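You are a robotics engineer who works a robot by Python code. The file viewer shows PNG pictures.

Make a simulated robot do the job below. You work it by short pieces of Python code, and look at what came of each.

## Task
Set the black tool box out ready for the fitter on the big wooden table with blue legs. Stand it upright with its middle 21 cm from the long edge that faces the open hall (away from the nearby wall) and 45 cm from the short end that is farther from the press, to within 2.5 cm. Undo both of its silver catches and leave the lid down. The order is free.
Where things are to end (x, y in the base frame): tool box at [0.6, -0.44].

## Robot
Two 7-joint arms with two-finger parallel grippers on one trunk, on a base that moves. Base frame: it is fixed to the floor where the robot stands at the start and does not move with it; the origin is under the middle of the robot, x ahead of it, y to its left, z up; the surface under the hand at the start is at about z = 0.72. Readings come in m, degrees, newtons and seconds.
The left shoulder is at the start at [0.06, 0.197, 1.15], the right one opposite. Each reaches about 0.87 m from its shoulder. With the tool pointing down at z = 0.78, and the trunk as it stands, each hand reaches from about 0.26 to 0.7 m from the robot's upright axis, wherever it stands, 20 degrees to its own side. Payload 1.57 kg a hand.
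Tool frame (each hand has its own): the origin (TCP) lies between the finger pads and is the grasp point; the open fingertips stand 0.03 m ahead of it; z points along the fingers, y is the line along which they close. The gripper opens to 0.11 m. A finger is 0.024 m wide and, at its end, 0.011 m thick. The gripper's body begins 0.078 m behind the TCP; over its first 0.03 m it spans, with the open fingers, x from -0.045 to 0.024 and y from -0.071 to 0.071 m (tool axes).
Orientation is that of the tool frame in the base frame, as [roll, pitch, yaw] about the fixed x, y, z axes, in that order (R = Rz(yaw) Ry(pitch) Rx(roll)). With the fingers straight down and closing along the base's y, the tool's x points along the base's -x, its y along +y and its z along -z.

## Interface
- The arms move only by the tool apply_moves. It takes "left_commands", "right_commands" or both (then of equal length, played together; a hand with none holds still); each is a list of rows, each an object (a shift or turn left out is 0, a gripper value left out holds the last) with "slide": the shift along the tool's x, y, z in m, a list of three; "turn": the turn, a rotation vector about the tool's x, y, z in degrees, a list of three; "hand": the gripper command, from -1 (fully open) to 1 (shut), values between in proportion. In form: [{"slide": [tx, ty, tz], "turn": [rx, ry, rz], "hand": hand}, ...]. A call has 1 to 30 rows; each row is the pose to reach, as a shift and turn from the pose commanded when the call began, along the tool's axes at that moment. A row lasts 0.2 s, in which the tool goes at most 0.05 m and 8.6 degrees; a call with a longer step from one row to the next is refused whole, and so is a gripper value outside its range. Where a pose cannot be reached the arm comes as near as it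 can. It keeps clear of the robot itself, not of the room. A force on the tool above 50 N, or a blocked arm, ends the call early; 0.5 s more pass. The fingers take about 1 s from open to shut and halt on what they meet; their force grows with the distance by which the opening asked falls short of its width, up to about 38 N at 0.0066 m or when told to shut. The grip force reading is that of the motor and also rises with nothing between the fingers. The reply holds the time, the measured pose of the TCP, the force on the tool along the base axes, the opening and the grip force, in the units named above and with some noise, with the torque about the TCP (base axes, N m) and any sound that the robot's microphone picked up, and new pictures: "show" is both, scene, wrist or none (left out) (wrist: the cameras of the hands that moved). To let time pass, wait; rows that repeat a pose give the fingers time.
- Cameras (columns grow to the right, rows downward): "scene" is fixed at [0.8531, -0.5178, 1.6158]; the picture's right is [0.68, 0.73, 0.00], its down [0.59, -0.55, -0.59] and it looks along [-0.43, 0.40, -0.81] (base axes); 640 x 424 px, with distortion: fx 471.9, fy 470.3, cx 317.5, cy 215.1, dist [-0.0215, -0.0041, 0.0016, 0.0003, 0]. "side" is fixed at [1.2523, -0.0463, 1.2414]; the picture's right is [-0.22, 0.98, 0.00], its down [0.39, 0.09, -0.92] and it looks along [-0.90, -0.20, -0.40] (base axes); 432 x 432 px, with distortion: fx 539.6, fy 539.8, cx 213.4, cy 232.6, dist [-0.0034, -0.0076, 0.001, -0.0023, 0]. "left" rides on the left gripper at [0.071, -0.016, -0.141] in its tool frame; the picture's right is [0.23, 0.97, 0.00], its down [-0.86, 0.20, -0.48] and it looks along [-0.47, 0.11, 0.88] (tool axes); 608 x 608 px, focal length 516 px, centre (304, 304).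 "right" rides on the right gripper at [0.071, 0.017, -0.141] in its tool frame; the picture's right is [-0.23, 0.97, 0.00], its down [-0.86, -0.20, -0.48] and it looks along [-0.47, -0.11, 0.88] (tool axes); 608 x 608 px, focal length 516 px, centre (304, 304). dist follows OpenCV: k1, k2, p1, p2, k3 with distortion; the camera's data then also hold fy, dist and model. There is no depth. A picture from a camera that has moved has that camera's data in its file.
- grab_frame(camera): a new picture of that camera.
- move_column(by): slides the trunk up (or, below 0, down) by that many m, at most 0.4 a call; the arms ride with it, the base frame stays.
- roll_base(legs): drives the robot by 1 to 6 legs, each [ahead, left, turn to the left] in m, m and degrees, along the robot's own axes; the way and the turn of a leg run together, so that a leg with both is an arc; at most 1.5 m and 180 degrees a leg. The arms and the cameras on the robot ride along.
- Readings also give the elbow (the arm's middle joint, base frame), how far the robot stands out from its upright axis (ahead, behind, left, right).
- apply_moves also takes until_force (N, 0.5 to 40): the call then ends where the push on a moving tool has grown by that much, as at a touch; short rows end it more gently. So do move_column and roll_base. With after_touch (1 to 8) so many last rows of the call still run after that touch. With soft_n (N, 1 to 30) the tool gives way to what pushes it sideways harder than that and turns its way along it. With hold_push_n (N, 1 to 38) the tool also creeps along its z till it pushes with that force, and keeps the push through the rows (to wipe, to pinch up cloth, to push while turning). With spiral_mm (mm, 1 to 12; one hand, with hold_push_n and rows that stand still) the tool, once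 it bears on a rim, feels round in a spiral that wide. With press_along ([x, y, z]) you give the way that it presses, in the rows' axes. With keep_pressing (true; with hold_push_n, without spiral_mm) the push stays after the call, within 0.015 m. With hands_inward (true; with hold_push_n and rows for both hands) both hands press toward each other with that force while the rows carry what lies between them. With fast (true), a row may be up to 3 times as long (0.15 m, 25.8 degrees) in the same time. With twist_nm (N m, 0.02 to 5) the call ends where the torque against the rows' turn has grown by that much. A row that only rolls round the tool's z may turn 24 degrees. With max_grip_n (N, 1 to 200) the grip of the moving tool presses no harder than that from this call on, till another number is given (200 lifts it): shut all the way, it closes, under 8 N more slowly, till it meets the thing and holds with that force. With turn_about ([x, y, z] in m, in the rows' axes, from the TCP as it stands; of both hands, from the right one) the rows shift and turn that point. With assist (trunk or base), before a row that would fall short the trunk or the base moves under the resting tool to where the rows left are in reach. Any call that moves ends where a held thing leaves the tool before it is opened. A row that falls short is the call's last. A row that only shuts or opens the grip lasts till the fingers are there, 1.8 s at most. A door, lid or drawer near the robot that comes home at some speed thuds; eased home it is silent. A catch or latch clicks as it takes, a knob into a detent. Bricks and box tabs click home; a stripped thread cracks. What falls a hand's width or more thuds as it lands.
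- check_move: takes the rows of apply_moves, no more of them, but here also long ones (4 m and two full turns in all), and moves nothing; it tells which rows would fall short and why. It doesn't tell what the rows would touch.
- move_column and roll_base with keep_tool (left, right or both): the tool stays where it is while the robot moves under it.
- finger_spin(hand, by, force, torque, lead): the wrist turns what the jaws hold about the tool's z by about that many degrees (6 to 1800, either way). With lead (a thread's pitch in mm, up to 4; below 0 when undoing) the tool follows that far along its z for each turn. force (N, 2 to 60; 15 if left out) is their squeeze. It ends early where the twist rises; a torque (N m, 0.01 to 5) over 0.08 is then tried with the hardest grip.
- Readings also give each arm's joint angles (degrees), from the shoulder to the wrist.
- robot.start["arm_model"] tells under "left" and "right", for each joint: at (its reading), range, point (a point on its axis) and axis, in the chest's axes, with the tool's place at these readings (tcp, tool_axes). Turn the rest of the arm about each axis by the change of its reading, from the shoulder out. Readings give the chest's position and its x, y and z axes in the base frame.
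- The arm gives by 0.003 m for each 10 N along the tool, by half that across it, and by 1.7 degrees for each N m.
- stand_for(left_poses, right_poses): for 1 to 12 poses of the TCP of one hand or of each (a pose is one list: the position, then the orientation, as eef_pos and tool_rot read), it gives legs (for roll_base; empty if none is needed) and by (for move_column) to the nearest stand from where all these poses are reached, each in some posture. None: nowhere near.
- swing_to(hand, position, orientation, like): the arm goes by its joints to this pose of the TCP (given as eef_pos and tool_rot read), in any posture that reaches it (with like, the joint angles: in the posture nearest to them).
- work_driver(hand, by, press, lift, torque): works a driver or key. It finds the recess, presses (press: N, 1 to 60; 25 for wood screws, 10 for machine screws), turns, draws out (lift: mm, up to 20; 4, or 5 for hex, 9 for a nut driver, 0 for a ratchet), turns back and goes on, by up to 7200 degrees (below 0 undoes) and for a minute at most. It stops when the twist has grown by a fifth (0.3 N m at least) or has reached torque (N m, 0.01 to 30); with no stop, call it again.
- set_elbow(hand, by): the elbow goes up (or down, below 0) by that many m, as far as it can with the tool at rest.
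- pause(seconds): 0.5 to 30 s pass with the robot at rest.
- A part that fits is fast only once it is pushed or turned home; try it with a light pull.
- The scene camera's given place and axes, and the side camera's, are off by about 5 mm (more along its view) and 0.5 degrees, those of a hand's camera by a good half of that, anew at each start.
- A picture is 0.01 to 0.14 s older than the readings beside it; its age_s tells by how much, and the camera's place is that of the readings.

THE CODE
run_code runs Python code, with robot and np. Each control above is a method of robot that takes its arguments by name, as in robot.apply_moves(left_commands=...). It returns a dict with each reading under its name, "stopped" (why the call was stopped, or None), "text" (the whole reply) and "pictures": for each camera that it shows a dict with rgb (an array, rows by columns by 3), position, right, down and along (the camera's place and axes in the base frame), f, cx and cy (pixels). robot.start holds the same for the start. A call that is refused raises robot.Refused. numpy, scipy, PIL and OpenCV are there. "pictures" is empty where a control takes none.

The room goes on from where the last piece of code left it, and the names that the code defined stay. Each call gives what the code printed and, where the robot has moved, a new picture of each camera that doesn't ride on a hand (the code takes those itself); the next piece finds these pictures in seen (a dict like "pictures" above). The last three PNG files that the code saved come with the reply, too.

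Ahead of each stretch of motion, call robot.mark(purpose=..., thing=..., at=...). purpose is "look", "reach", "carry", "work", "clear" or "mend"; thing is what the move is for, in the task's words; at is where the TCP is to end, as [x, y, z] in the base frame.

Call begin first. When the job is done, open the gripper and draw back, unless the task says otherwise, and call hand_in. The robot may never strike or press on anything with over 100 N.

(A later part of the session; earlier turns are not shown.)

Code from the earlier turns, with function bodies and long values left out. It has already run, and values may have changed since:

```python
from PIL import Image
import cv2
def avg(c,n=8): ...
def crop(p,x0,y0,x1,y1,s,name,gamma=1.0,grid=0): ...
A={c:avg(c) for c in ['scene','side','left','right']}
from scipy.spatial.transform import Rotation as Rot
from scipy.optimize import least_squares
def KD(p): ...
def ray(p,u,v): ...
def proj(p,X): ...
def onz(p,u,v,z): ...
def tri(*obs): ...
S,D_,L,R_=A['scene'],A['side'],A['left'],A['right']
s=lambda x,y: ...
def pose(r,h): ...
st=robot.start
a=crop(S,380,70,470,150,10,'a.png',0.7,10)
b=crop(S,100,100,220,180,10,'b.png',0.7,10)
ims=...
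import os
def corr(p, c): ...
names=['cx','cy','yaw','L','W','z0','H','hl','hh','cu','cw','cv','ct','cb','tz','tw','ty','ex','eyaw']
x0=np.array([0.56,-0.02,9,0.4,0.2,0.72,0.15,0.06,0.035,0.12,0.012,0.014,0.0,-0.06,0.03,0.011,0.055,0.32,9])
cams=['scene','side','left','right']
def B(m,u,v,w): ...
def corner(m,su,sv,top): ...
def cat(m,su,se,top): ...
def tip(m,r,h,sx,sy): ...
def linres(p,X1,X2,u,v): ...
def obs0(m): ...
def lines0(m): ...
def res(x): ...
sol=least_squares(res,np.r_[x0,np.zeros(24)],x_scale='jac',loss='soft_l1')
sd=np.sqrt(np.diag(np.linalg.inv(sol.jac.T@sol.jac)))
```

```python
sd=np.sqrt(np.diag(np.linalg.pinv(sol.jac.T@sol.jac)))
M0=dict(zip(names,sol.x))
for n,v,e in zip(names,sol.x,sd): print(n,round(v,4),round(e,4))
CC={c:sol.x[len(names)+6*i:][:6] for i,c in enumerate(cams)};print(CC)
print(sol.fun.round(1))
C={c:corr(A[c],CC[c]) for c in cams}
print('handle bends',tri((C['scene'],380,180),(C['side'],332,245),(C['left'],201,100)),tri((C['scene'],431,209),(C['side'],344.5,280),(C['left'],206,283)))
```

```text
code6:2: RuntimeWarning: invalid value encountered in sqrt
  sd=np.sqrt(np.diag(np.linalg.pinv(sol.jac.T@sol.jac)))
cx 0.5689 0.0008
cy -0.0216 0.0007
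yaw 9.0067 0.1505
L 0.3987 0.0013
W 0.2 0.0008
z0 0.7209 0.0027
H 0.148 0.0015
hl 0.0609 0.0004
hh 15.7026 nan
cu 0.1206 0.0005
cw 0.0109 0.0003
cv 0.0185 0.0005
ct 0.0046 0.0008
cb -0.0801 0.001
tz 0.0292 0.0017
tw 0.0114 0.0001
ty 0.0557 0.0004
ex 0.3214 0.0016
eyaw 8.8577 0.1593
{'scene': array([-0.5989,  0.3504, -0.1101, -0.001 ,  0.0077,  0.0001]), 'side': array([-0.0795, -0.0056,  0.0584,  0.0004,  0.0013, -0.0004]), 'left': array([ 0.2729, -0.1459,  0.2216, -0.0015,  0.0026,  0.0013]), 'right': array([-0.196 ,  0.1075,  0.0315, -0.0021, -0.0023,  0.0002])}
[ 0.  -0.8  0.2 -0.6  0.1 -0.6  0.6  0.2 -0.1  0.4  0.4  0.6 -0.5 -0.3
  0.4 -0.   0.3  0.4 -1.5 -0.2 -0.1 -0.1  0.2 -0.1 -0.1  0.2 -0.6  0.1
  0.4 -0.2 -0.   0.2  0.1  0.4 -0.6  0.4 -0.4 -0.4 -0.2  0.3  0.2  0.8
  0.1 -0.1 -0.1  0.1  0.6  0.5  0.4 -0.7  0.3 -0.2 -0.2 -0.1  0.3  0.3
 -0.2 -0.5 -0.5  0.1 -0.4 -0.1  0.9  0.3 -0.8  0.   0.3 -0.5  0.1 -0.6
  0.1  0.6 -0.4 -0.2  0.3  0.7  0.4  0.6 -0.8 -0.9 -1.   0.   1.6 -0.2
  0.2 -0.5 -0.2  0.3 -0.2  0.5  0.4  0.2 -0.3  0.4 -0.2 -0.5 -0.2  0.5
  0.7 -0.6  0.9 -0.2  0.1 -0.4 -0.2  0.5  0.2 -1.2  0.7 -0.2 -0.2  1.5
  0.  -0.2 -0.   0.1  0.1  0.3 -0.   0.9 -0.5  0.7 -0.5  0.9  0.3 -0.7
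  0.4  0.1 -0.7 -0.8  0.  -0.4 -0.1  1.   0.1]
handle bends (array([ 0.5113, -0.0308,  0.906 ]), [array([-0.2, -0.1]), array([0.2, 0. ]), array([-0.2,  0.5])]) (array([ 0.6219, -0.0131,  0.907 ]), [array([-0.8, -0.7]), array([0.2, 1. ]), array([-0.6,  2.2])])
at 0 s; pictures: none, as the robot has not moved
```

```python
ea=np.radians(8.9); EU=np.array([np.cos(ea),np.sin(ea),0]); EV=np.array([-np.sin(ea),np.cos(ea),0]); E0=np.array([M0['ex'],0,0])
def tab(X): return np.array([(X-E0)@EU,(X-E0)@EV,X[2]])
print('target in table frame',tab(np.array([0.6,-0.44,0])))
for q in [(138,181),(143,190),(541,6)]: print('leg foot',tab(onz(C['right'],*q,0)))
print('wheel',onz(C['right'],368,20,0.06),tab(onz(C['right'],368,20,0.06)))
print('rear wheel',onz(C['scene'],185,235,0.06),'cabinet',onz(C['scene'],350,108,0))
print('wall',onz(C['side'],0,162,0),onz(C['side'],115,88,0))
def Rdown(yaw):
    a=np.radians(yaw); return np.array([[-np.cos(a),-np.sin(a),0],[-np.sin(a),np.cos(a),0],[0,0,-1.]])
def eul(Rm): return list(Rot.from_matrix(Rm).as_euler('xyz',degrees=True))
T=np.array([0.6,-0.44,0])
lp=[list(T+[0,0,z])+eul(Rdown(9)) for z in (0.907,1.0)]
rp=[list(T+u*EU+v*EV+[0,0,z])+eul(Rdown(9)) for u in(-0.12,0.12) for v,z in((-0.15,0.92),(-0.15,0.89),(-0.23,0.82))]
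print(robot.stand_for(left_poses=lp,right_poses=rp)['text'])
def grip_cmd(w): return float(np.clip(1-2*w/0.11,-1,1))
def torows(p0,R0,pts):
    rows=[]
    for p,Rm,g in pts:
        row={'slide':[float(x) for x in R0.T@(p-p0)],'turn':[float(x) for x in np.degrees(Rot.from_matrix(R0.T@Rm).as_rotvec())]}
        if g is not None: row['hand']=float(g)
        rows.append(row)
    return rows
from math import comb
def bez(ctrl,R0,R1,n,g0=None,g1=None,rf=0.8):
    ctrl=np.array(ctrl);k=len(ctrl)-1;out=[];rv=Rot.from_matrix(R0.T@R1).as_rotvec()
    for i in range(1,n+1):
        t=i/n; s_=t*t*(3-2*t)
        p=sum(comb(k,j)*s_**j*(1-s_)**(k-j)*ctrl[j] for j in range(k+1))
        f=min(1,s_/rf)
        out.append((p,R0@Rot.from_rotvec(rv*f).as_matrix(),None if g1 is None else g0+(g1-g0)*f))
    return out
p0,R0=pose(st,'left')
G=np.array([0.5685,-0.0217,0.908])
rows=torows(p0,R0,bez([p0,G+[0,0,0.12],G+[0,0,0.06],G],R0,Rdown(9),9,-1,grip_cmd(0.05)))
print(robot.check_move(left_commands=rows)['text'])
```

```text
target in table frame [ 0.2072 -0.4778  0.    ]
leg foot [ 0.0629 -0.8321  0.    ]
leg foot [ 0.0872 -0.8322  0.    ]
leg foot [0.057  0.1578 0.    ]
wheel [ 0.2945 -0.2051  0.06  ] [-0.0583 -0.1985  0.06  ]
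rear wheel [-0.2294 -0.2101  0.06  ] cabinet [-0.3547  0.8382 -0.    ]
wall [-2.5721 -2.6903  0.    ] [-6.5018 -3.2697  0.    ]
legs: [[0.15, -0.45, 0.0], [0.0, 0.0, 15.0]]
by: 0.0
every row is in reach
at 0 s; pictures: scene, side
```

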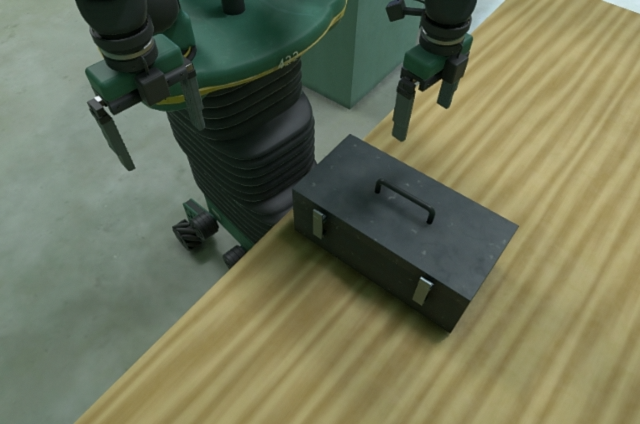

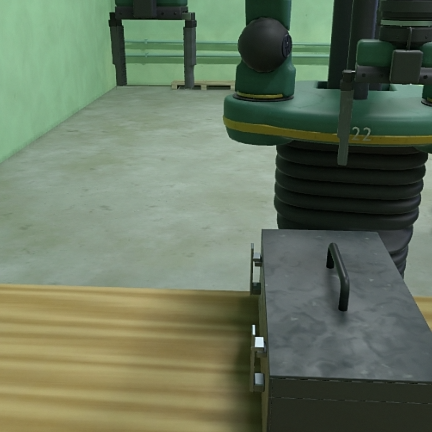

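```python
robot.mark(purpose='reach',thing='handle of the black tool box',at=[float(x) for x in G])
r=robot.apply_moves(left_commands=rows,show='wrist')
print(r['text'])
pl=corr(r['pictures']['left'],CC['left'])
im=pl['rgb'].copy()
for u in np.linspace(-0.055,0.055,5):
    q=proj(pl,B(M0,u,0,0.038))[0]; cv2.circle(im,tuple(int(round(x)) for x in q),2,(255,0,0),-1)
Image.fromarray(im).save('a.png')
```

```text
time: 3.0
left_eef_pos: [0.5654, -0.0201, 0.9091]
left_tool_rot: [-179.8, -0.2, -170.9]
left_ft_force: [0.0, 0.1, 0.7]
left_torque: [0.01, 0.02, -0.02]
left_grip_width: 0.0501
left_grasp_force: 0.0
left_joint angles: [-24.3, 54.8, -1.9, 69.6, 2.2, 55.7, 31.0]
left_elbow: [0.3088, 0.0861, 1.3005]
right_eef_pos: [0.3398, -0.352, 1.1271]
right_tool_rot: [179.9, -0.1, -180.0]
right_ft_force: [0.3, -0.4, 0.8]
right_torque: [-0.01, 0.04, 0.04]
right_grip_width: 0.1098
right_grasp_force: 0.0
right_joint angles: [19.6, -3.4, -8.8, 116.4, -0.5, 67.0, -28.2]
right_elbow: [0.0749, -0.208, 1.4611]
left joints allow a turn about the tool's z of: [230.0, -30.0]
trunk travel left (down, up): [-0.645, 0.345]
robot x, y, heading: [-0.0004, -0.0021, -0.3]
stands out: [0.619, 0.29, 0.285, 0.422]
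chest position: [0.0027, -0.0022, 1.1496]
chest axes: [[1.0, 0.0, -0.002], [0.0, 1.0, 0.0012], [0.002, -0.0012, 1.0]]
at 3 s; pictures: scene, side, a.png
```

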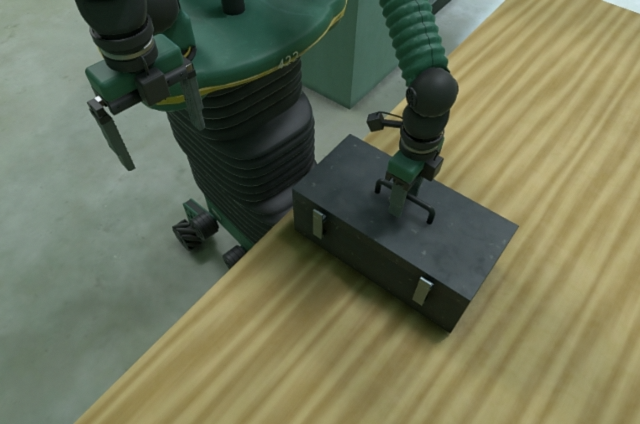

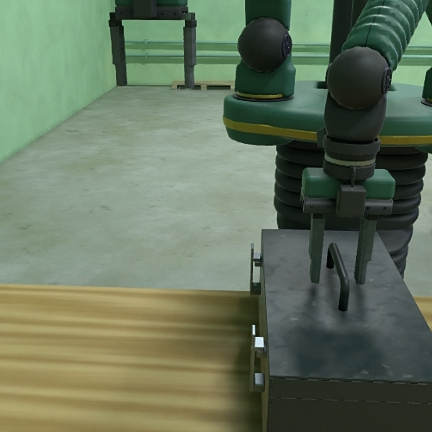

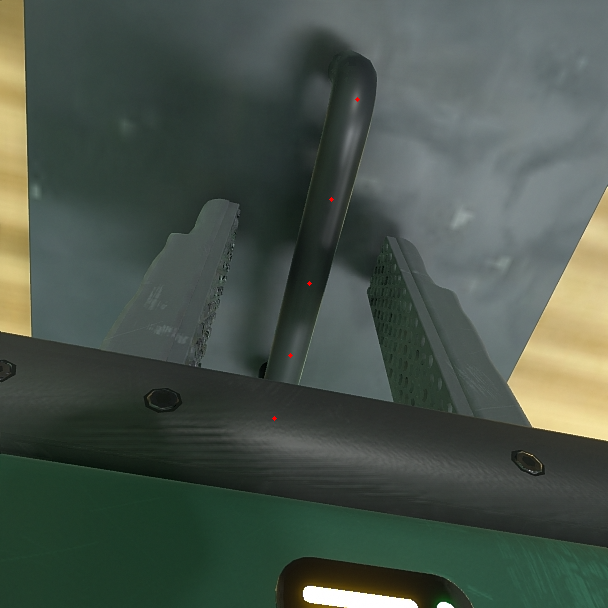

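```python
r_g=r; pl_g=r['pictures']['left']; seen_g=seen
p0,R0=pose(r,'left')
Gc=np.array([0.568,-0.0213,0.908])
r=robot.apply_moves(left_commands=torows(p0,R0,[(Gc,R0,0.6),(Gc,R0,1.0)]))
print(r['stopped'],r['left_eef_pos'],r['left_grip_width'],r['left_grasp_force'],r['left_ft_force'],r['left_torque'])
r_closed=r
if 0.005<r['left_grip_width']<0.02 and r['left_grasp_force']>25:
    p0,R0=pose(r,'left')
    robot.mark(purpose='carry',thing='black tool box',at=[0.6,-0.44,0.908])
    r=robot.apply_moves(left_commands=torows(p0,R0,bez([p0,p0+[0,0,0.04]],R0,R0,6)),show='wrist')
    print(r['text'])
    Image.fromarray(r['pictures']['left']['rgb']).save('a.png')
```

```text
None [0.5682, -0.021, 0.9083] 0.0115 37.9 [-1.4, 2.1, -0.5] [0.09, 0.12, -0.05]
time: 6.1
left_eef_pos: [0.5689, -0.0225, 0.9485]
left_tool_rot: [-179.9, -0.2, -171.0]
left_ft_force: [-1.0, -0.4, -25.1]
left_torque: [0.01, 0.03, -0.03]
left_grip_width: 0.0115
left_grasp_force: 38.0
left_joint angles: [-24.5, 50.8, -2.1, 69.0, 2.0, 60.2, 31.2]
left_elbow: [0.2993, 0.087, 1.3182]
right_eef_pos: [0.3404, -0.3502, 1.1278]
right_tool_rot: [179.9, -0.2, -180.0]
right_ft_force: [0.3, -0.6, 0.1]
right_torque: [-0.02, 0.01, 0.04]
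right_grip_width: 0.1098
right_grasp_force: 0.0
right_joint angles: [19.6, -3.7, -8.9, 116.6, -0.5, 67.0, -28.3]
right_elbow: [0.0744, -0.2084, 1.4616]
left joints allow a turn about the tool's z of: [230.0, -30.0]
trunk travel left (down, up): [-0.645, 0.345]
robot x, y, heading: [-0.0004, -0.0021, -0.3]
stands out: [0.621, 0.289, 0.285, 0.422]
chest position: [0.006, -0.0015, 1.1495]
chest axes: [[1.0, 0.0, -0.0052], [0.0, 1.0, 0.0014], [0.0052, -0.0014, 1.0]]
at 6 s; pictures: scene, side, a.png
```

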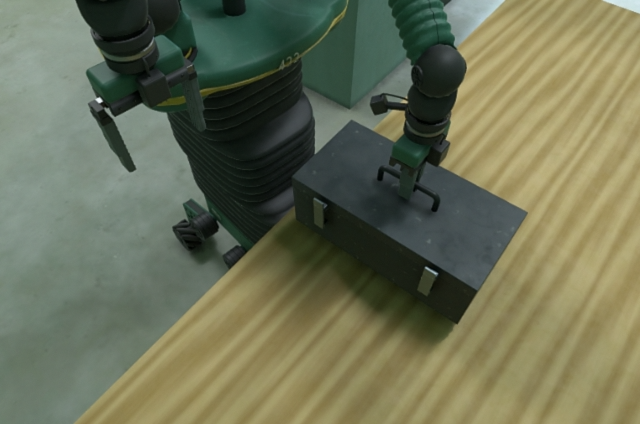

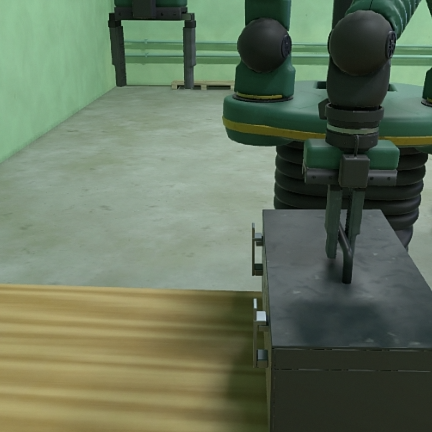

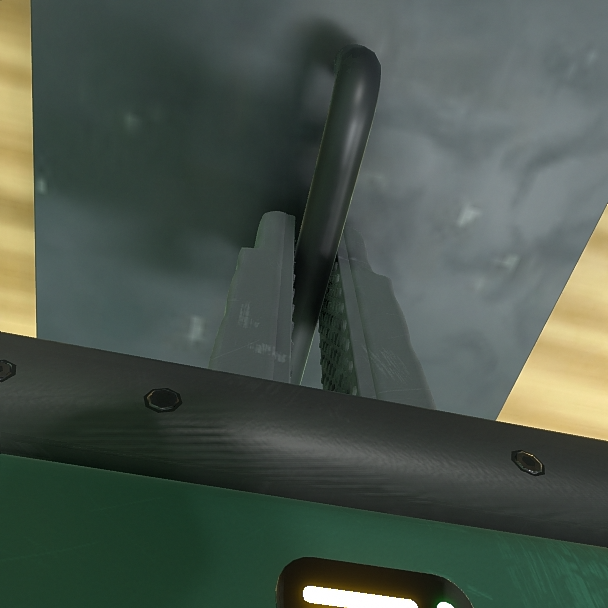

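```python
r_up=r; seen_up=seen
p0,R0=pose(r,'left')
Gd=np.array([0.5685,-0.0225,0.9105])
robot.mark(purpose='mend',thing='black tool box, too heavy for one hand: back onto the table',at=[float(x) for x in Gd])
r=robot.apply_moves(left_commands=torows(p0,R0,bez([p0,Gd+[0,0,0.008],Gd],R0,R0,7)),show='wrist')
print(r['text'])
Image.fromarray(r['pictures']['left']['rgb']).save('a.png')
def drawbox(p,m,s=3,name='b.png'):
    im=cv2.resize((255*(p['rgb']/255.)**0.7).astype(np.uint8),None,fx=s,fy=s,interpolation=cv2.INTER_CUBIC)
    pts=[corner(m,a,b,t) for a in(-1,1) for b in(-1,1) for t in (0,1)]+[cat(m,a,b,t) for a in(-1,1) for b in(-1,1) for t in (0,1)]
    for q in proj(p,np.array(pts)):
        if np.all(np.abs(q)<3000): cv2.circle(im,tuple(int(round((x+.5)*s-.5)) for x in q),2,(255,0,0),-1)
    Image.fromarray(im).save(name)
m=dict(M0); m['z0']+=0.04
drawbox(corr(seen_up['side'],CC['side']),m,2)
```

```text
time: 7.7
left_eef_pos: [0.5686, -0.0211, 0.9092]
left_tool_rot: [-179.8, -0.2, -171.0]
left_ft_force: [0.7, 0.9, -24.0]
left_torque: [-0.03, 0.15, -0.03]
left_grip_width: 0.0115
left_grasp_force: 38.1
left_joint angles: [-24.3, 54.3, -1.9, 70.0, 2.1, 55.6, 31.0]
left_elbow: [0.31, 0.0862, 1.302]
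right_eef_pos: [0.3407, -0.3501, 1.1276]
right_tool_rot: [179.9, -0.2, -180.0]
right_ft_force: [0.0, -0.4, 0.8]
right_torque: [0.0, 0.0, 0.0]
right_grip_width: 0.1098
right_grasp_force: 0.0
right_joint angles: [19.6, -3.7, -8.9, 116.6, -0.5, 67.0, -28.3]
right_elbow: [0.0744, -0.2084, 1.4616]
left joints allow a turn about the tool's z of: [230.0, -30.0]
trunk travel left (down, up): [-0.645, 0.345]
robot x, y, heading: [-0.0004, -0.0021, -0.3]
stands out: [0.622, 0.289, 0.285, 0.422]
chest position: [0.0062, -0.0014, 1.1495]
chest axes: [[1.0, 0.0, -0.0054], [0.0, 1.0, 0.0013], [0.0054, -0.0013, 1.0]]
at 8 s; pictures: scene, side, a.png, b.png
```

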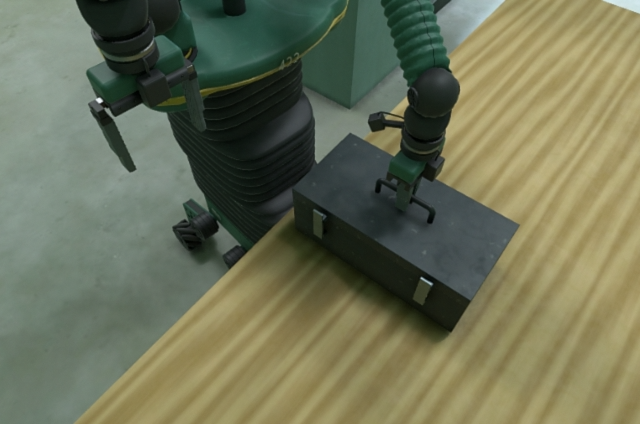

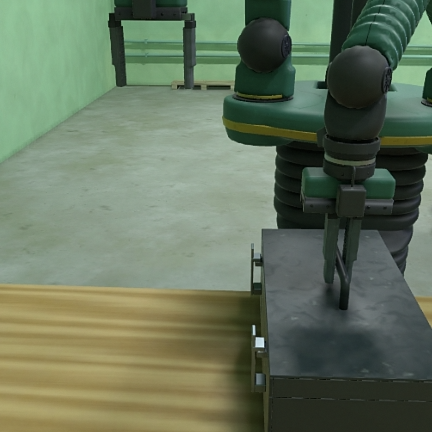

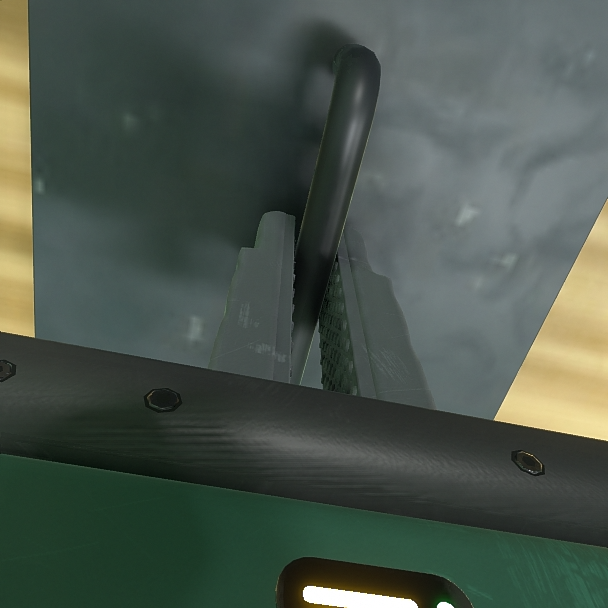

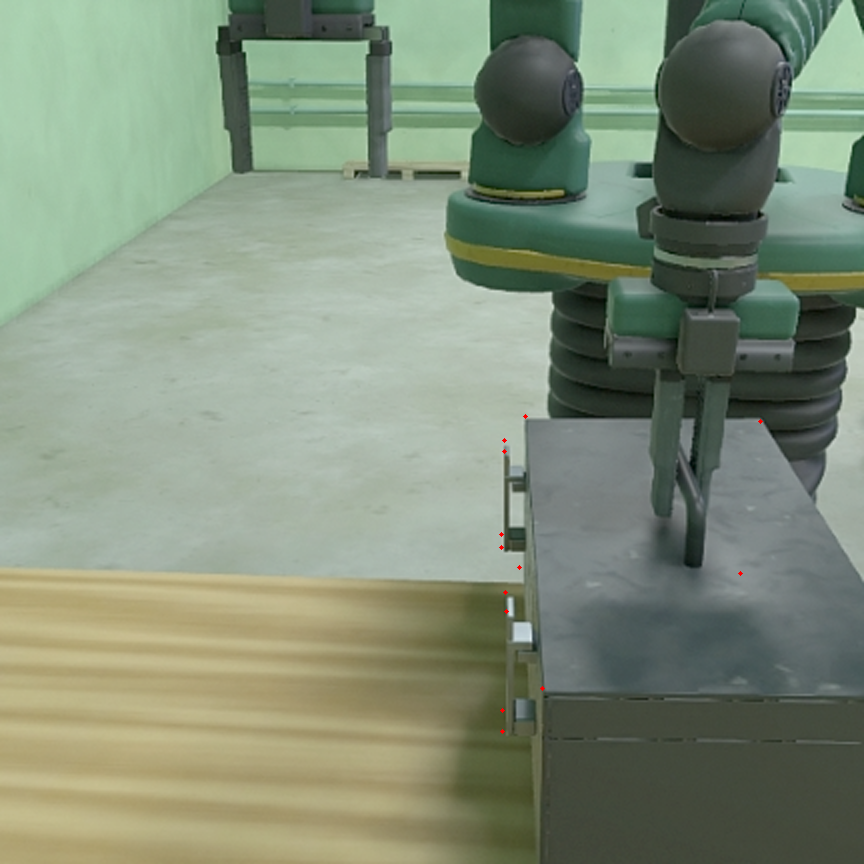

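```python
def brief(r,h):
    print(r['stopped'],'t',r['time'],h,r[h+'_eef_pos'],r[h+'_tool_rot'],'F',r[h+'_ft_force'],'T',r[h+'_torque'],'w',r[h+'_grip_width'],r[h+'_grasp_force'])
    for l in r['text'].split('\n'):
        if any(k in l for k in('sound','heard','click','thud','short','mean')): print('  >>',l)
r=robot.apply_moves(left_commands=[{'slide':[0,0,0.001*i]} for i in range(1,7)],until_force=14)
print(r['text'])
```

```text
time: 9.8
left_eef_pos: [0.5685, -0.0199, 0.9089]
left_tool_rot: [-179.9, -0.1, -171.0]
left_ft_force: [0.2, -0.7, -22.1]
left_torque: [-0.01, -0.14, 0.0]
left_grip_width: 0.0115
left_grasp_force: 38.6
left_joint angles: [-24.4, 54.4, -2.0, 70.2, 2.1, 55.3, 31.1]
left_elbow: [0.3116, 0.0846, 1.3024]
right_eef_pos: [0.3405, -0.3504, 1.1275]
right_tool_rot: [179.8, -0.2, -180.0]
right_ft_force: [-0.2, -0.3, 0.0]
right_torque: [-0.01, 0.01, -0.02]
right_grip_width: 0.1098
right_grasp_force: 0.0
right_joint angles: [19.6, -3.6, -8.9, 116.5, -0.5, 67.0, -28.3]
right_elbow: [0.074, -0.2104, 1.4623]
left joints allow a turn about the tool's z of: [230.0, -30.0]
trunk travel left (down, up): [-0.645, 0.345]
robot x, y, heading: [-0.0005, -0.0021, -0.3]
stands out: [0.621, 0.289, 0.285, 0.422]
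chest position: [0.0057, -0.0014, 1.1493]
chest axes: [[1.0, 0.0, -0.005], [0.0, 1.0, 0.0013], [0.005, -0.0013, 1.0]]
stopped in row 6 (left hand): the force on the tool changed by as much as was asked; the commanded pose now lies on the row's line, as far along as the tool got
at 10 s; pictures: scene, side
```

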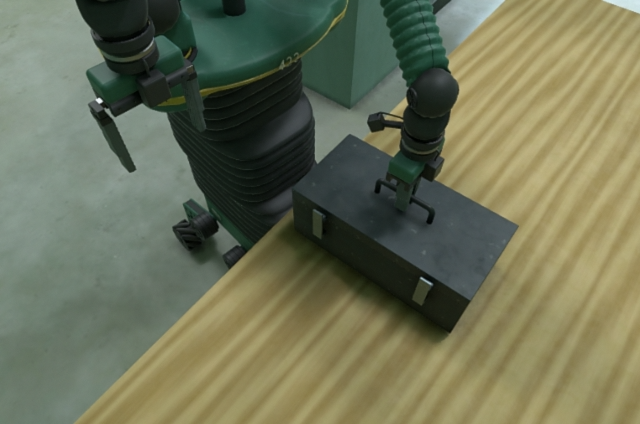

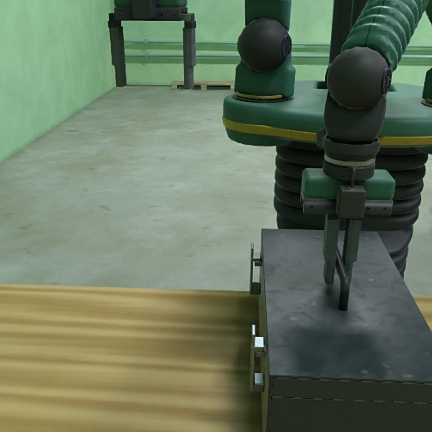

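```python
r=robot.apply_moves(left_commands=[{'slide':[0,0,0.002*i]} for i in range(1,4)])
print(r['text'])
```

```text
time: 10.6
left_eef_pos: [0.5685, -0.02, 0.9089]
left_tool_rot: [-179.8, -0.1, -171.0]
left_ft_force: [1.8, 1.3, -8.9]
left_torque: [0.02, 0.3, -0.05]
left_grip_width: 0.0115
left_grasp_force: 37.8
left_joint angles: [-24.4, 54.8, -2.0, 69.7, 2.1, 55.5, 31.1]
left_elbow: [0.3115, 0.0859, 1.2988]
right_eef_pos: [0.3402, -0.3499, 1.1276]
right_tool_rot: [179.9, -0.1, -180.0]
right_ft_force: [-0.1, -0.1, -0.1]
right_torque: [0.0, 0.03, -0.02]
right_grip_width: 0.1098
right_grasp_force: 0.0
right_joint angles: [19.6, -3.6, -8.9, 116.6, -0.5, 66.9, -28.3]
right_elbow: [0.074, -0.2104, 1.4623]
left joints allow a turn about the tool's z of: [230.0, -30.0]
trunk travel left (down, up): [-0.645, 0.345]
robot x, y, heading: [-0.0003, -0.0021, -0.3]
stands out: [0.62, 0.289, 0.285, 0.421]
chest position: [0.0045, -0.0002, 1.1503]
chest axes: [[1.0, 0.0, -0.0036], [0.0, 1.0, 0.001], [0.0036, -0.001, 1.0]]
at 11 s; pictures: scene, side
```

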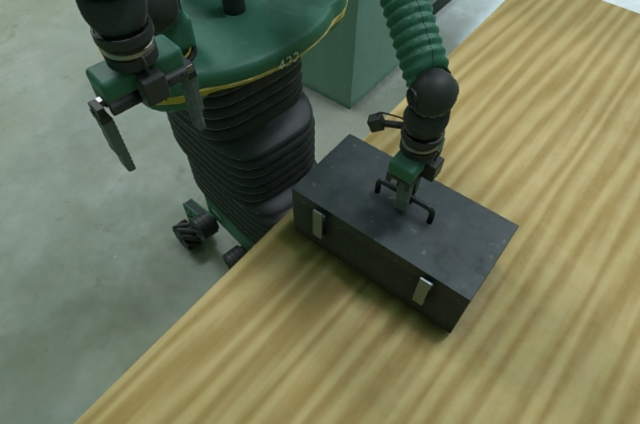

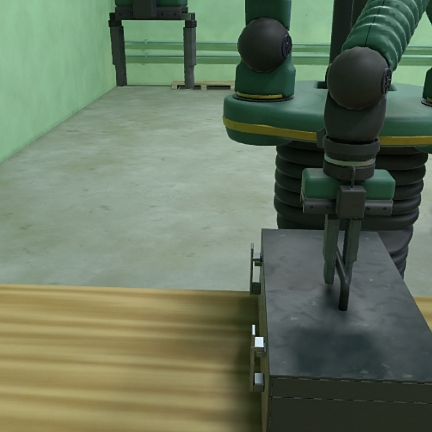

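```python
bx,by,bh=r['robot x, y, heading']
goal=E0-0.285*EU-0.41*EV
th=9.0-bh; a=np.radians(bh+th/2); d=goal[:2]-[bx,by]
leg=[float(d@[np.cos(a),np.sin(a)]),float(d@[-np.sin(a),np.cos(a)]),float(th)]
print(goal,leg)
robot.mark(purpose='carry',thing='black tool box',at=[0.6,-0.44,0.909])
r=robot.roll_base(legs=[leg],keep_tool='left')
print(r['text'])
Image.fromarray(np.hstack([robot.grab_frame(camera=c)['pictures'][c]['rgb'] for c in('left','right')])).save('a.png')
```

```text
[ 0.1033 -0.4492  0.    ] [0.06934689184302648, -0.45362263145122517, 9.3]
time: 20.1
left_eef_pos: [0.568, -0.021, 0.9095]
left_tool_rot: [-179.8, -0.2, -171.1]
left_ft_force: [-0.3, -3.8, -7.2]
left_torque: [0.06, -0.15, 0.0]
left_grip_width: 0.0115
left_grasp_force: 38.1
left_joint angles: [17.8, 43.9, 0.1, 91.4, 0.1, 44.9, -18.0]
left_elbow: [0.3488, -0.1305, 1.3499]
right_eef_pos: [0.4952, -0.7337, 1.1291]
right_tool_rot: [179.9, -0.1, -170.9]
right_ft_force: [-0.5, -0.1, -0.2]
right_torque: [0.02, 0.01, 0.01]
right_grip_width: 0.1098
right_grasp_force: 0.0
right_joint angles: [19.6, -3.4, -8.9, 116.4, -0.5, 67.0, -28.3]
right_elbow: [0.2095, -0.6323, 1.4642]
trunk travel left (down, up): [-0.645, 0.345]
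robot x, y, heading: [0.1059, -0.4424, 9.1]
stands out: [0.576, 0.312, 0.399, 0.421]
chest position: [0.1087, -0.4404, 1.1481]
chest axes: [[0.9876, 0.1572, -0.0028], [-0.1572, 0.9876, 0.0006], [0.0029, -0.0001, 1.0]]
at 20 s; pictures: scene, side, a.png
```

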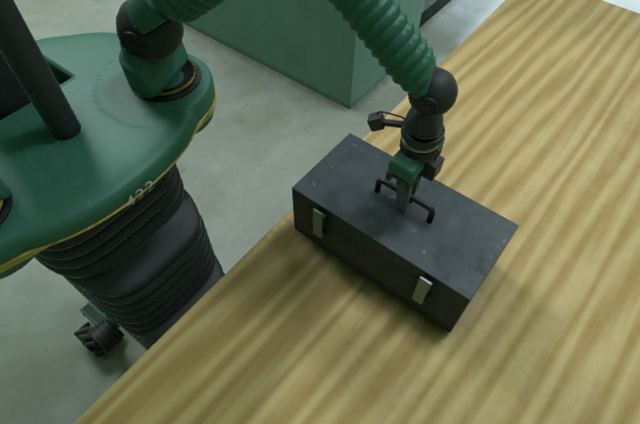

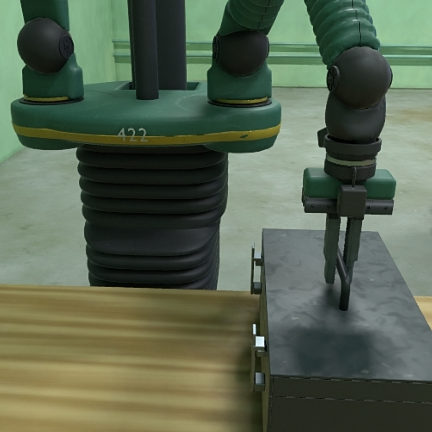

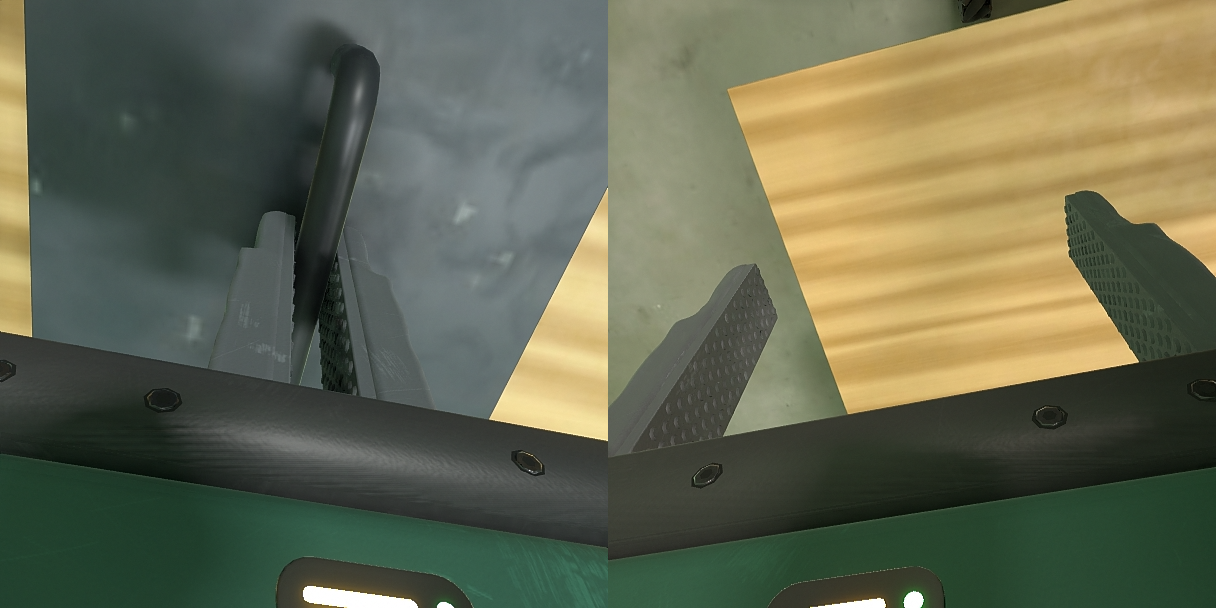

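```python
pr=corr(avg('right',4),CC['right'])
for q in [(119,89.5),(239,413),(458,0)]: X=onz(pr,*q,0.721); print(X,tab(X))
K0=onz(pr,119,89.5,0.721)
print('target from corner',K0+0.21*EU+0.45*EV)
p0,R0=pose(r,'left')
TG=np.array([0.604,-0.44,p0[2]])
rows=torows(p0,R0,bez([p0,TG],R0,R0,28))
print(robot.check_move(left_commands=rows)['text'])
```

```text
[ 0.4672 -0.9152  0.721 ] [ 0.0024 -0.9268  0.721 ]
[ 0.8835 -0.8517  0.721 ] [ 0.4236 -0.9284  0.721 ]
[ 0.4146 -0.5876  0.721 ] [ 0.0012 -0.5949  0.721 ]
target from corner [ 0.605  -0.4381  0.721 ]
every row is in reach
at 20 s; pictures: scene, side
```

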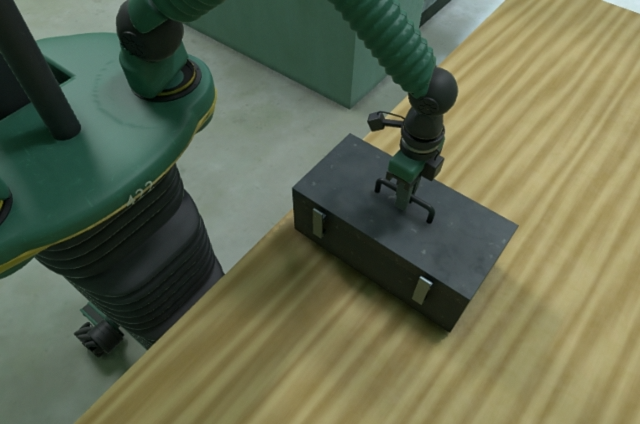

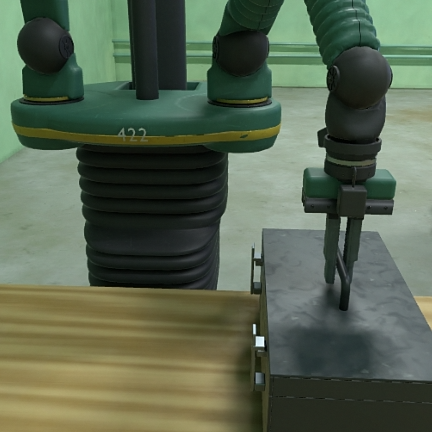

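```python
RL=Rot.from_euler('xyz',[-179.9,-0.1,-171.0],degrees=True).as_matrix()
TG=np.array([0.604,-0.439,p0[2]]); dirn=(TG-p0)/np.linalg.norm(TG-p0)
pts=[(p0+dirn*s_+[0,0,0.001],RL,None) for s_ in (0.002,0.006,0.012,0.019,0.027,0.035)]
r=robot.apply_moves(left_commands=torows(p0,RL,pts))
brief(r,'left')
```

```text
None t 21.7 left [0.5706, -0.0545, 0.9098] [-179.8, -0.3, -171.0] F [-0.4, 1.4, -18.9] T [0.05, -0.19, 0.06] w 0.0115 37.7
at 22 s; pictures: scene, side
```

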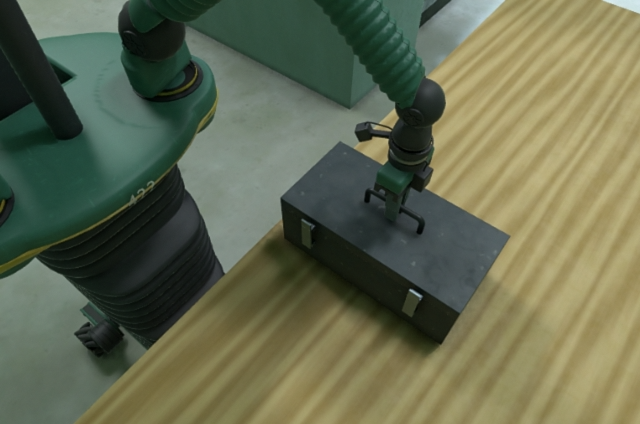

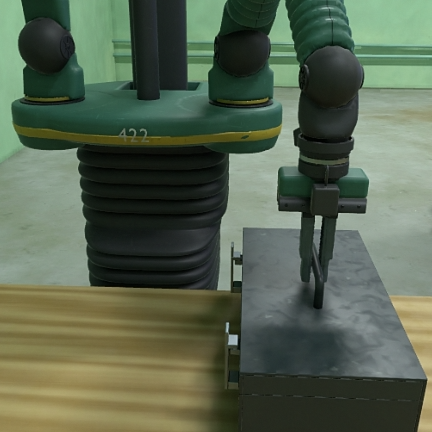

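```python
p0,_=pose(r,'left'); q0,Q0=pose(r,'right')
TG=np.array([0.604,-0.440,p0[2]])
pts=bez([p0,TG],RL,RL,25)
pts=[(p+[0,0,-min(0.003,0.0015*(i+1))],Rm,None) for i,(p,Rm,g) in enumerate(pts)]
pts+=[(TG+[0,0.001,-z],RL,None) for z in(0.0055,0.008)]
M1=dict(M0,cx=0.604,cy=-0.439)
PRE=B(M1,-0.12,-0.135,0.075)
rp=bez([q0,q0*0.3+PRE*0.7+[0,0,0.06],PRE+[0,0,0.05],PRE],Q0,Rdown(9),12,-1,grip_cmd(0.04))
rrows=[{'slide':[0,0,0]}]*15+torows(q0,Q0,rp)
lrows=torows(p0,RL,pts)
c=robot.check_move(left_commands=lrows,right_commands=rrows)['text']; print(c)
if 'every row' in c:
    robot.mark(purpose='carry',thing='black tool box',at=[0.604,-0.439,0.909])
    r=robot.apply_moves(left_commands=lrows,right_commands=rrows,show='wrist')
    print(r['text'],PRE)
    Image.fromarray(np.hstack([r['pictures'][c]['rgb'] for c in('left','right')])).save('a.png')
```

```text
every row is in reach
time: 28.0
left_eef_pos: [0.604, -0.4382, 0.91]
left_tool_rot: [-180.0, -0.2, -170.8]
left_ft_force: [1.2, 4.6, 2.2]
left_torque: [-0.01, 0.33, 0.02]
left_grip_width: 0.0115
left_grasp_force: 37.7
left_joint angles: [-27.8, 48.1, 6.6, 83.2, -6.5, 49.1, 36.5]
left_elbow: [0.3706, -0.3232, 1.3314]
right_eef_pos: [0.5072, -0.5951, 0.9442]
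right_tool_rot: [-180.0, 0.4, -171.1]
right_ft_force: [-0.1, 0.2, -0.2]
right_torque: [-0.05, -0.03, 0.03]
right_grip_width: 0.0406
right_grasp_force: 0.1
right_joint angles: [5.9, 16.5, 2.7, 132.9, -1.5, 30.2, -1.8]
right_elbow: [0.3172, -0.6199, 1.4365]
left joints allow a turn about the tool's z of: [240.0, 0.0]
right joints allow a turn about the tool's z of: [200.0, -230.0]
trunk travel left (down, up): [-0.645, 0.345]
robot x, y, heading: [0.1059, -0.4423, 9.1]
stands out: [0.55, 0.312, 0.29, 0.297]
chest position: [0.106, -0.4411, 1.1471]
chest axes: [[0.9876, 0.1571, -0.0019], [-0.1571, 0.9876, -0.0002], [0.0019, 0.0005, 1.0]] [ 0.5066 -0.5911  0.9438]
at 28 s; pictures: scene, side, a.png
```

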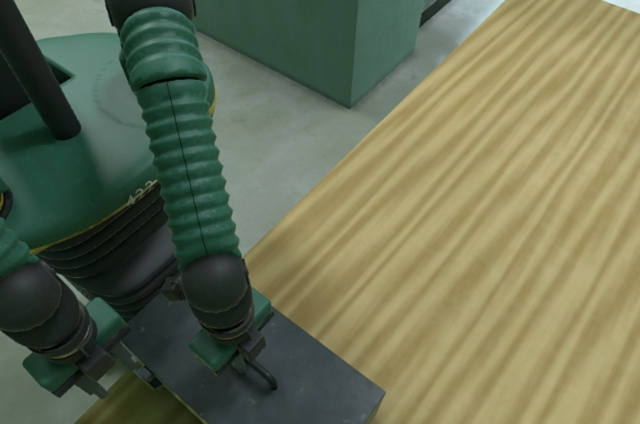

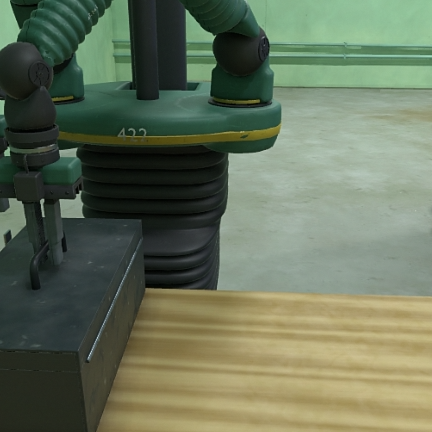

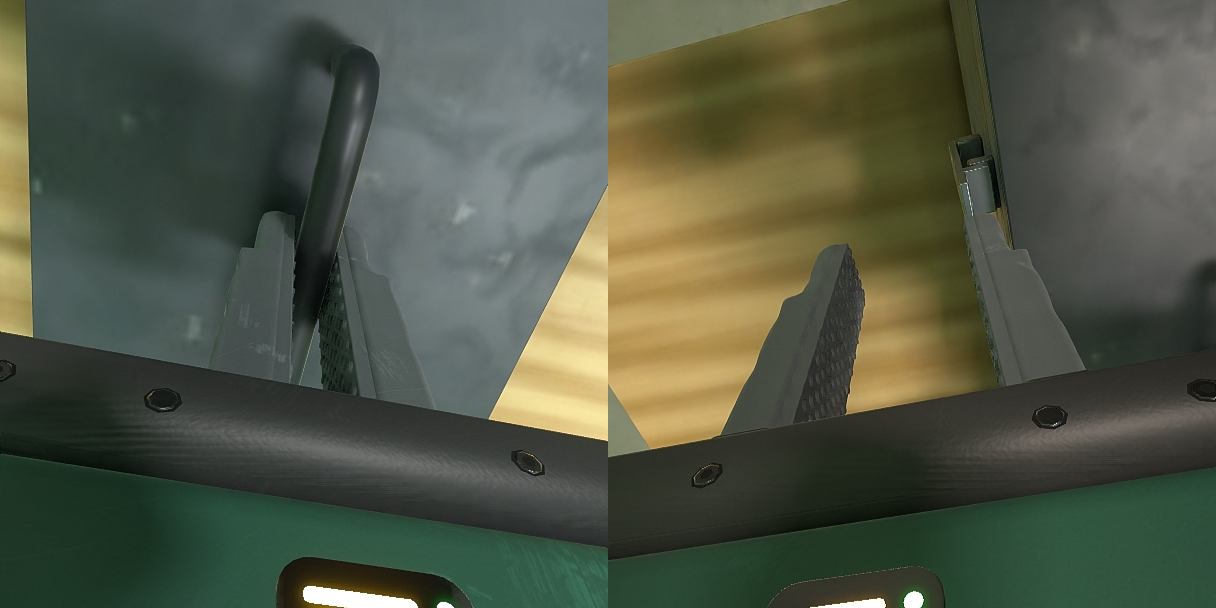

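```python
r_pre=r
A1={c:avg(c,6) for c in cams}
C1={c:corr(A1[c],CC[c]) for c in cams}
pr=C1['right']
crop(pr,325,120,415,260,9,'a.png',0.7,10)
drawbox(C1['scene'],M1,2,'b.png'); drawbox(C1['side'],M1,2,'c.png')
for se in(-1,1):
    for t in(0,1): print(se,t,proj(pr,cat(M1,-1,se,t)))
print([proj(pr,tip(M0,r,'right',1,sy)) for sy in(-1,1)], A1['right']['position'], r['pictures']['right']['position'])
```

```text
-1 0 [[338.9876 140.7754]]
-1 1 [[351.5324 183.9422]]
1 0 [[346.4476 178.626 ]]
1 1 [[360.8966 232.4007]]
[array([[244.8856, 244.6195]]), array([[363.1934, 218.5247]])] [ 0.4336 -0.5901  1.0841] [ 0.4336 -0.5901  1.0841]
at 28 s; pictures: a.png, b.png, c.png
```

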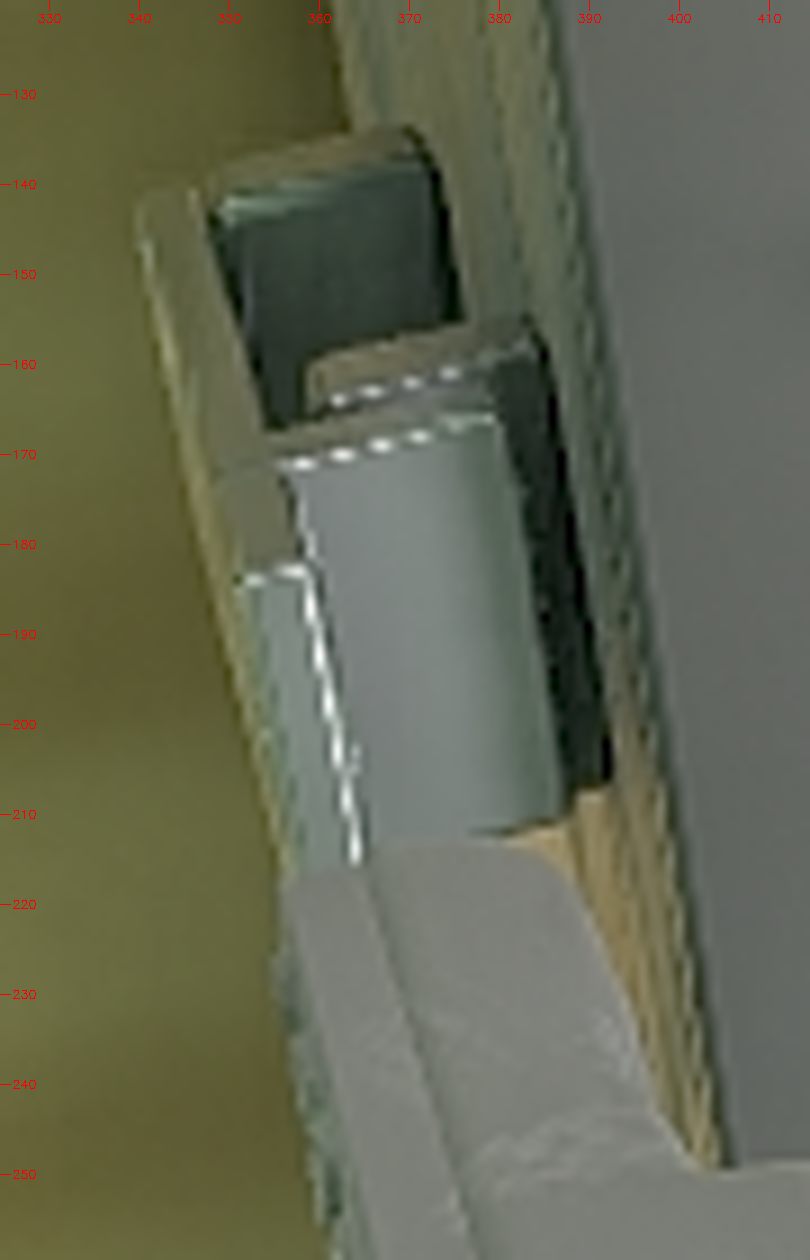

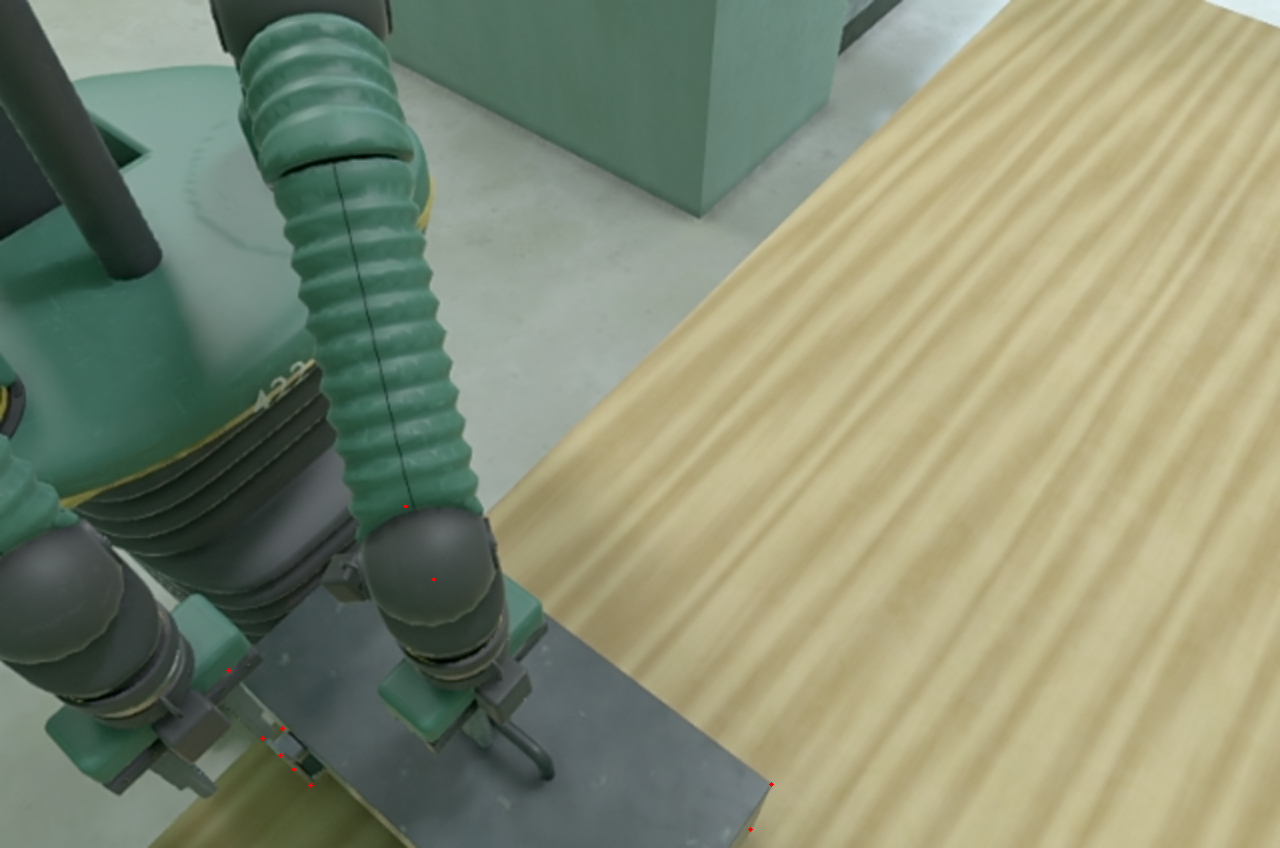

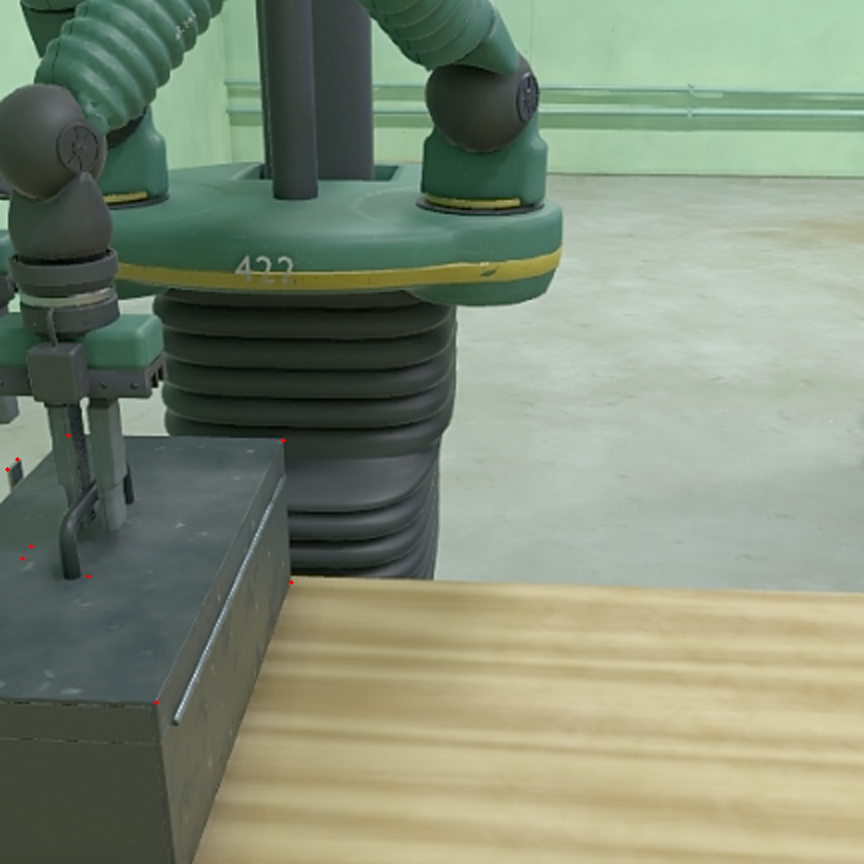

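```python
def intool(p,rr,h,u,v,z):
    P_,Rm=pose(rr,h); o,d=ray(p,u,v); o=Rm.T@(o-P_); d=Rm.T@d; return o+d*(z-o[2])/d[2]
print('open',intool(C['right'],st,'right',146.5,262.8,.0292),intool(C['right'],st,'right',456.7,195.3,.0292))
print('now',intool(pr,r,'right',239,243.5,.0292),intool(pr,r,'right',355.5,217.5,.0292),'outer',intool(pr,r,'right',389,220,.025),intool(pr,r,'right',401,248,.008))
for rr,p in((st,A['right']),(r,A1['right'])):
    P_,Rm=pose(rr,'right'); print('cam in tool',Rm.T@(p['position']-P_),Rm.T@p['along'],Rm.T@p['right'])
ztop=M0['z0']+M0['H']; q0,Q0=pose(r,'right')
print('tab outer/inner',intool(pr,r,'right',351.3,184,q0[2]-ztop-.0046),intool(pr,r,'right',358.7,182.8,q0[2]-ztop-.0046),intool(pr,r,'right',364.7,214,q0[2]-ztop-.0046))
print('lid edge',intool(pr,r,'right',386.3,121,q0[2]-ztop),intool(pr,r,'right',406,247,q0[2]-ztop))
def inbox(m,X):
    a=np.radians(m['yaw']); d=X-np.array([m['cx'],m['cy'],m['z0']+m['H']]); return np.array([d[0]*np.cos(a)+d[1]*np.sin(a),-d[0]*np.sin(a)+d[1]*np.cos(a),d[2]])
# profile of the far catch from the first side picture
def onu(p,m,u,v,U):
    o,d=ray(p,u,v); a=inbox(m,o); b=inbox(m,o+d)-a; return a+b*(U-a[0])/b[0]
for n,q in dict(tab_out=(251.7,334.5),tab_in=(255,334.5),hook_top=(254.2,346.5),hook_tip=(263.5,346.5),hook_bot=(262,350),keeper_top=(256.5,352.5),keeper_bot=(256,357),blk_top=(254,385),blk_bot=(253,391.3),plate_bot=(249.3,391.3),lid=(268,397)).items():
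    print(n,onu(C['side'],M0,*q,0.2 if n=='lid' else 0.1315))
crop(pr,200,200,420,330,6,'a.png',0.7,10)
```

```text
open [ 0.0116 -0.0556  0.0292] [0.0114 0.0558 0.0292]
now [ 0.0123 -0.0228  0.0292] [0.0124 0.0185 0.0292] outer [0.0105 0.0291 0.025 ] [0.0072 0.0298 0.008 ]
cam in tool [ 0.071   0.0188 -0.1429] [-0.4646 -0.11    0.8787] [-0.2263  0.974   0.0023]
cam in tool [ 0.071   0.0163 -0.1404] [-0.4638 -0.1101  0.8792] [-0.2278  0.9737  0.0019]
tab outer/inner [0.0119 0.0203 0.0708] [0.0117 0.0234 0.0708] [-0.0021  0.0235  0.0708]
lid edge [0.0322 0.0386 0.0754] [-0.023   0.039   0.0754]
tab_out [ 0.1315 -0.1185  0.0049]
tab_in [ 0.1315 -0.1146  0.005 ]
hook_top [ 0.1315 -0.115  -0.0121]
hook_tip [ 0.1315 -0.1039 -0.0116]
hook_bot [ 0.1315 -0.1055 -0.0167]
keeper_top [ 0.1315 -0.112  -0.0206]
keeper_bot [ 0.1315 -0.1124 -0.0272]
blk_top [ 0.1315 -0.1135 -0.0694]
blk_bot [ 0.1315 -0.1145 -0.0792]
plate_bot [ 0.1315 -0.1191 -0.0794]
lid [ 0.2    -0.1    -0.0291]
at 28 s; pictures: a.png
```

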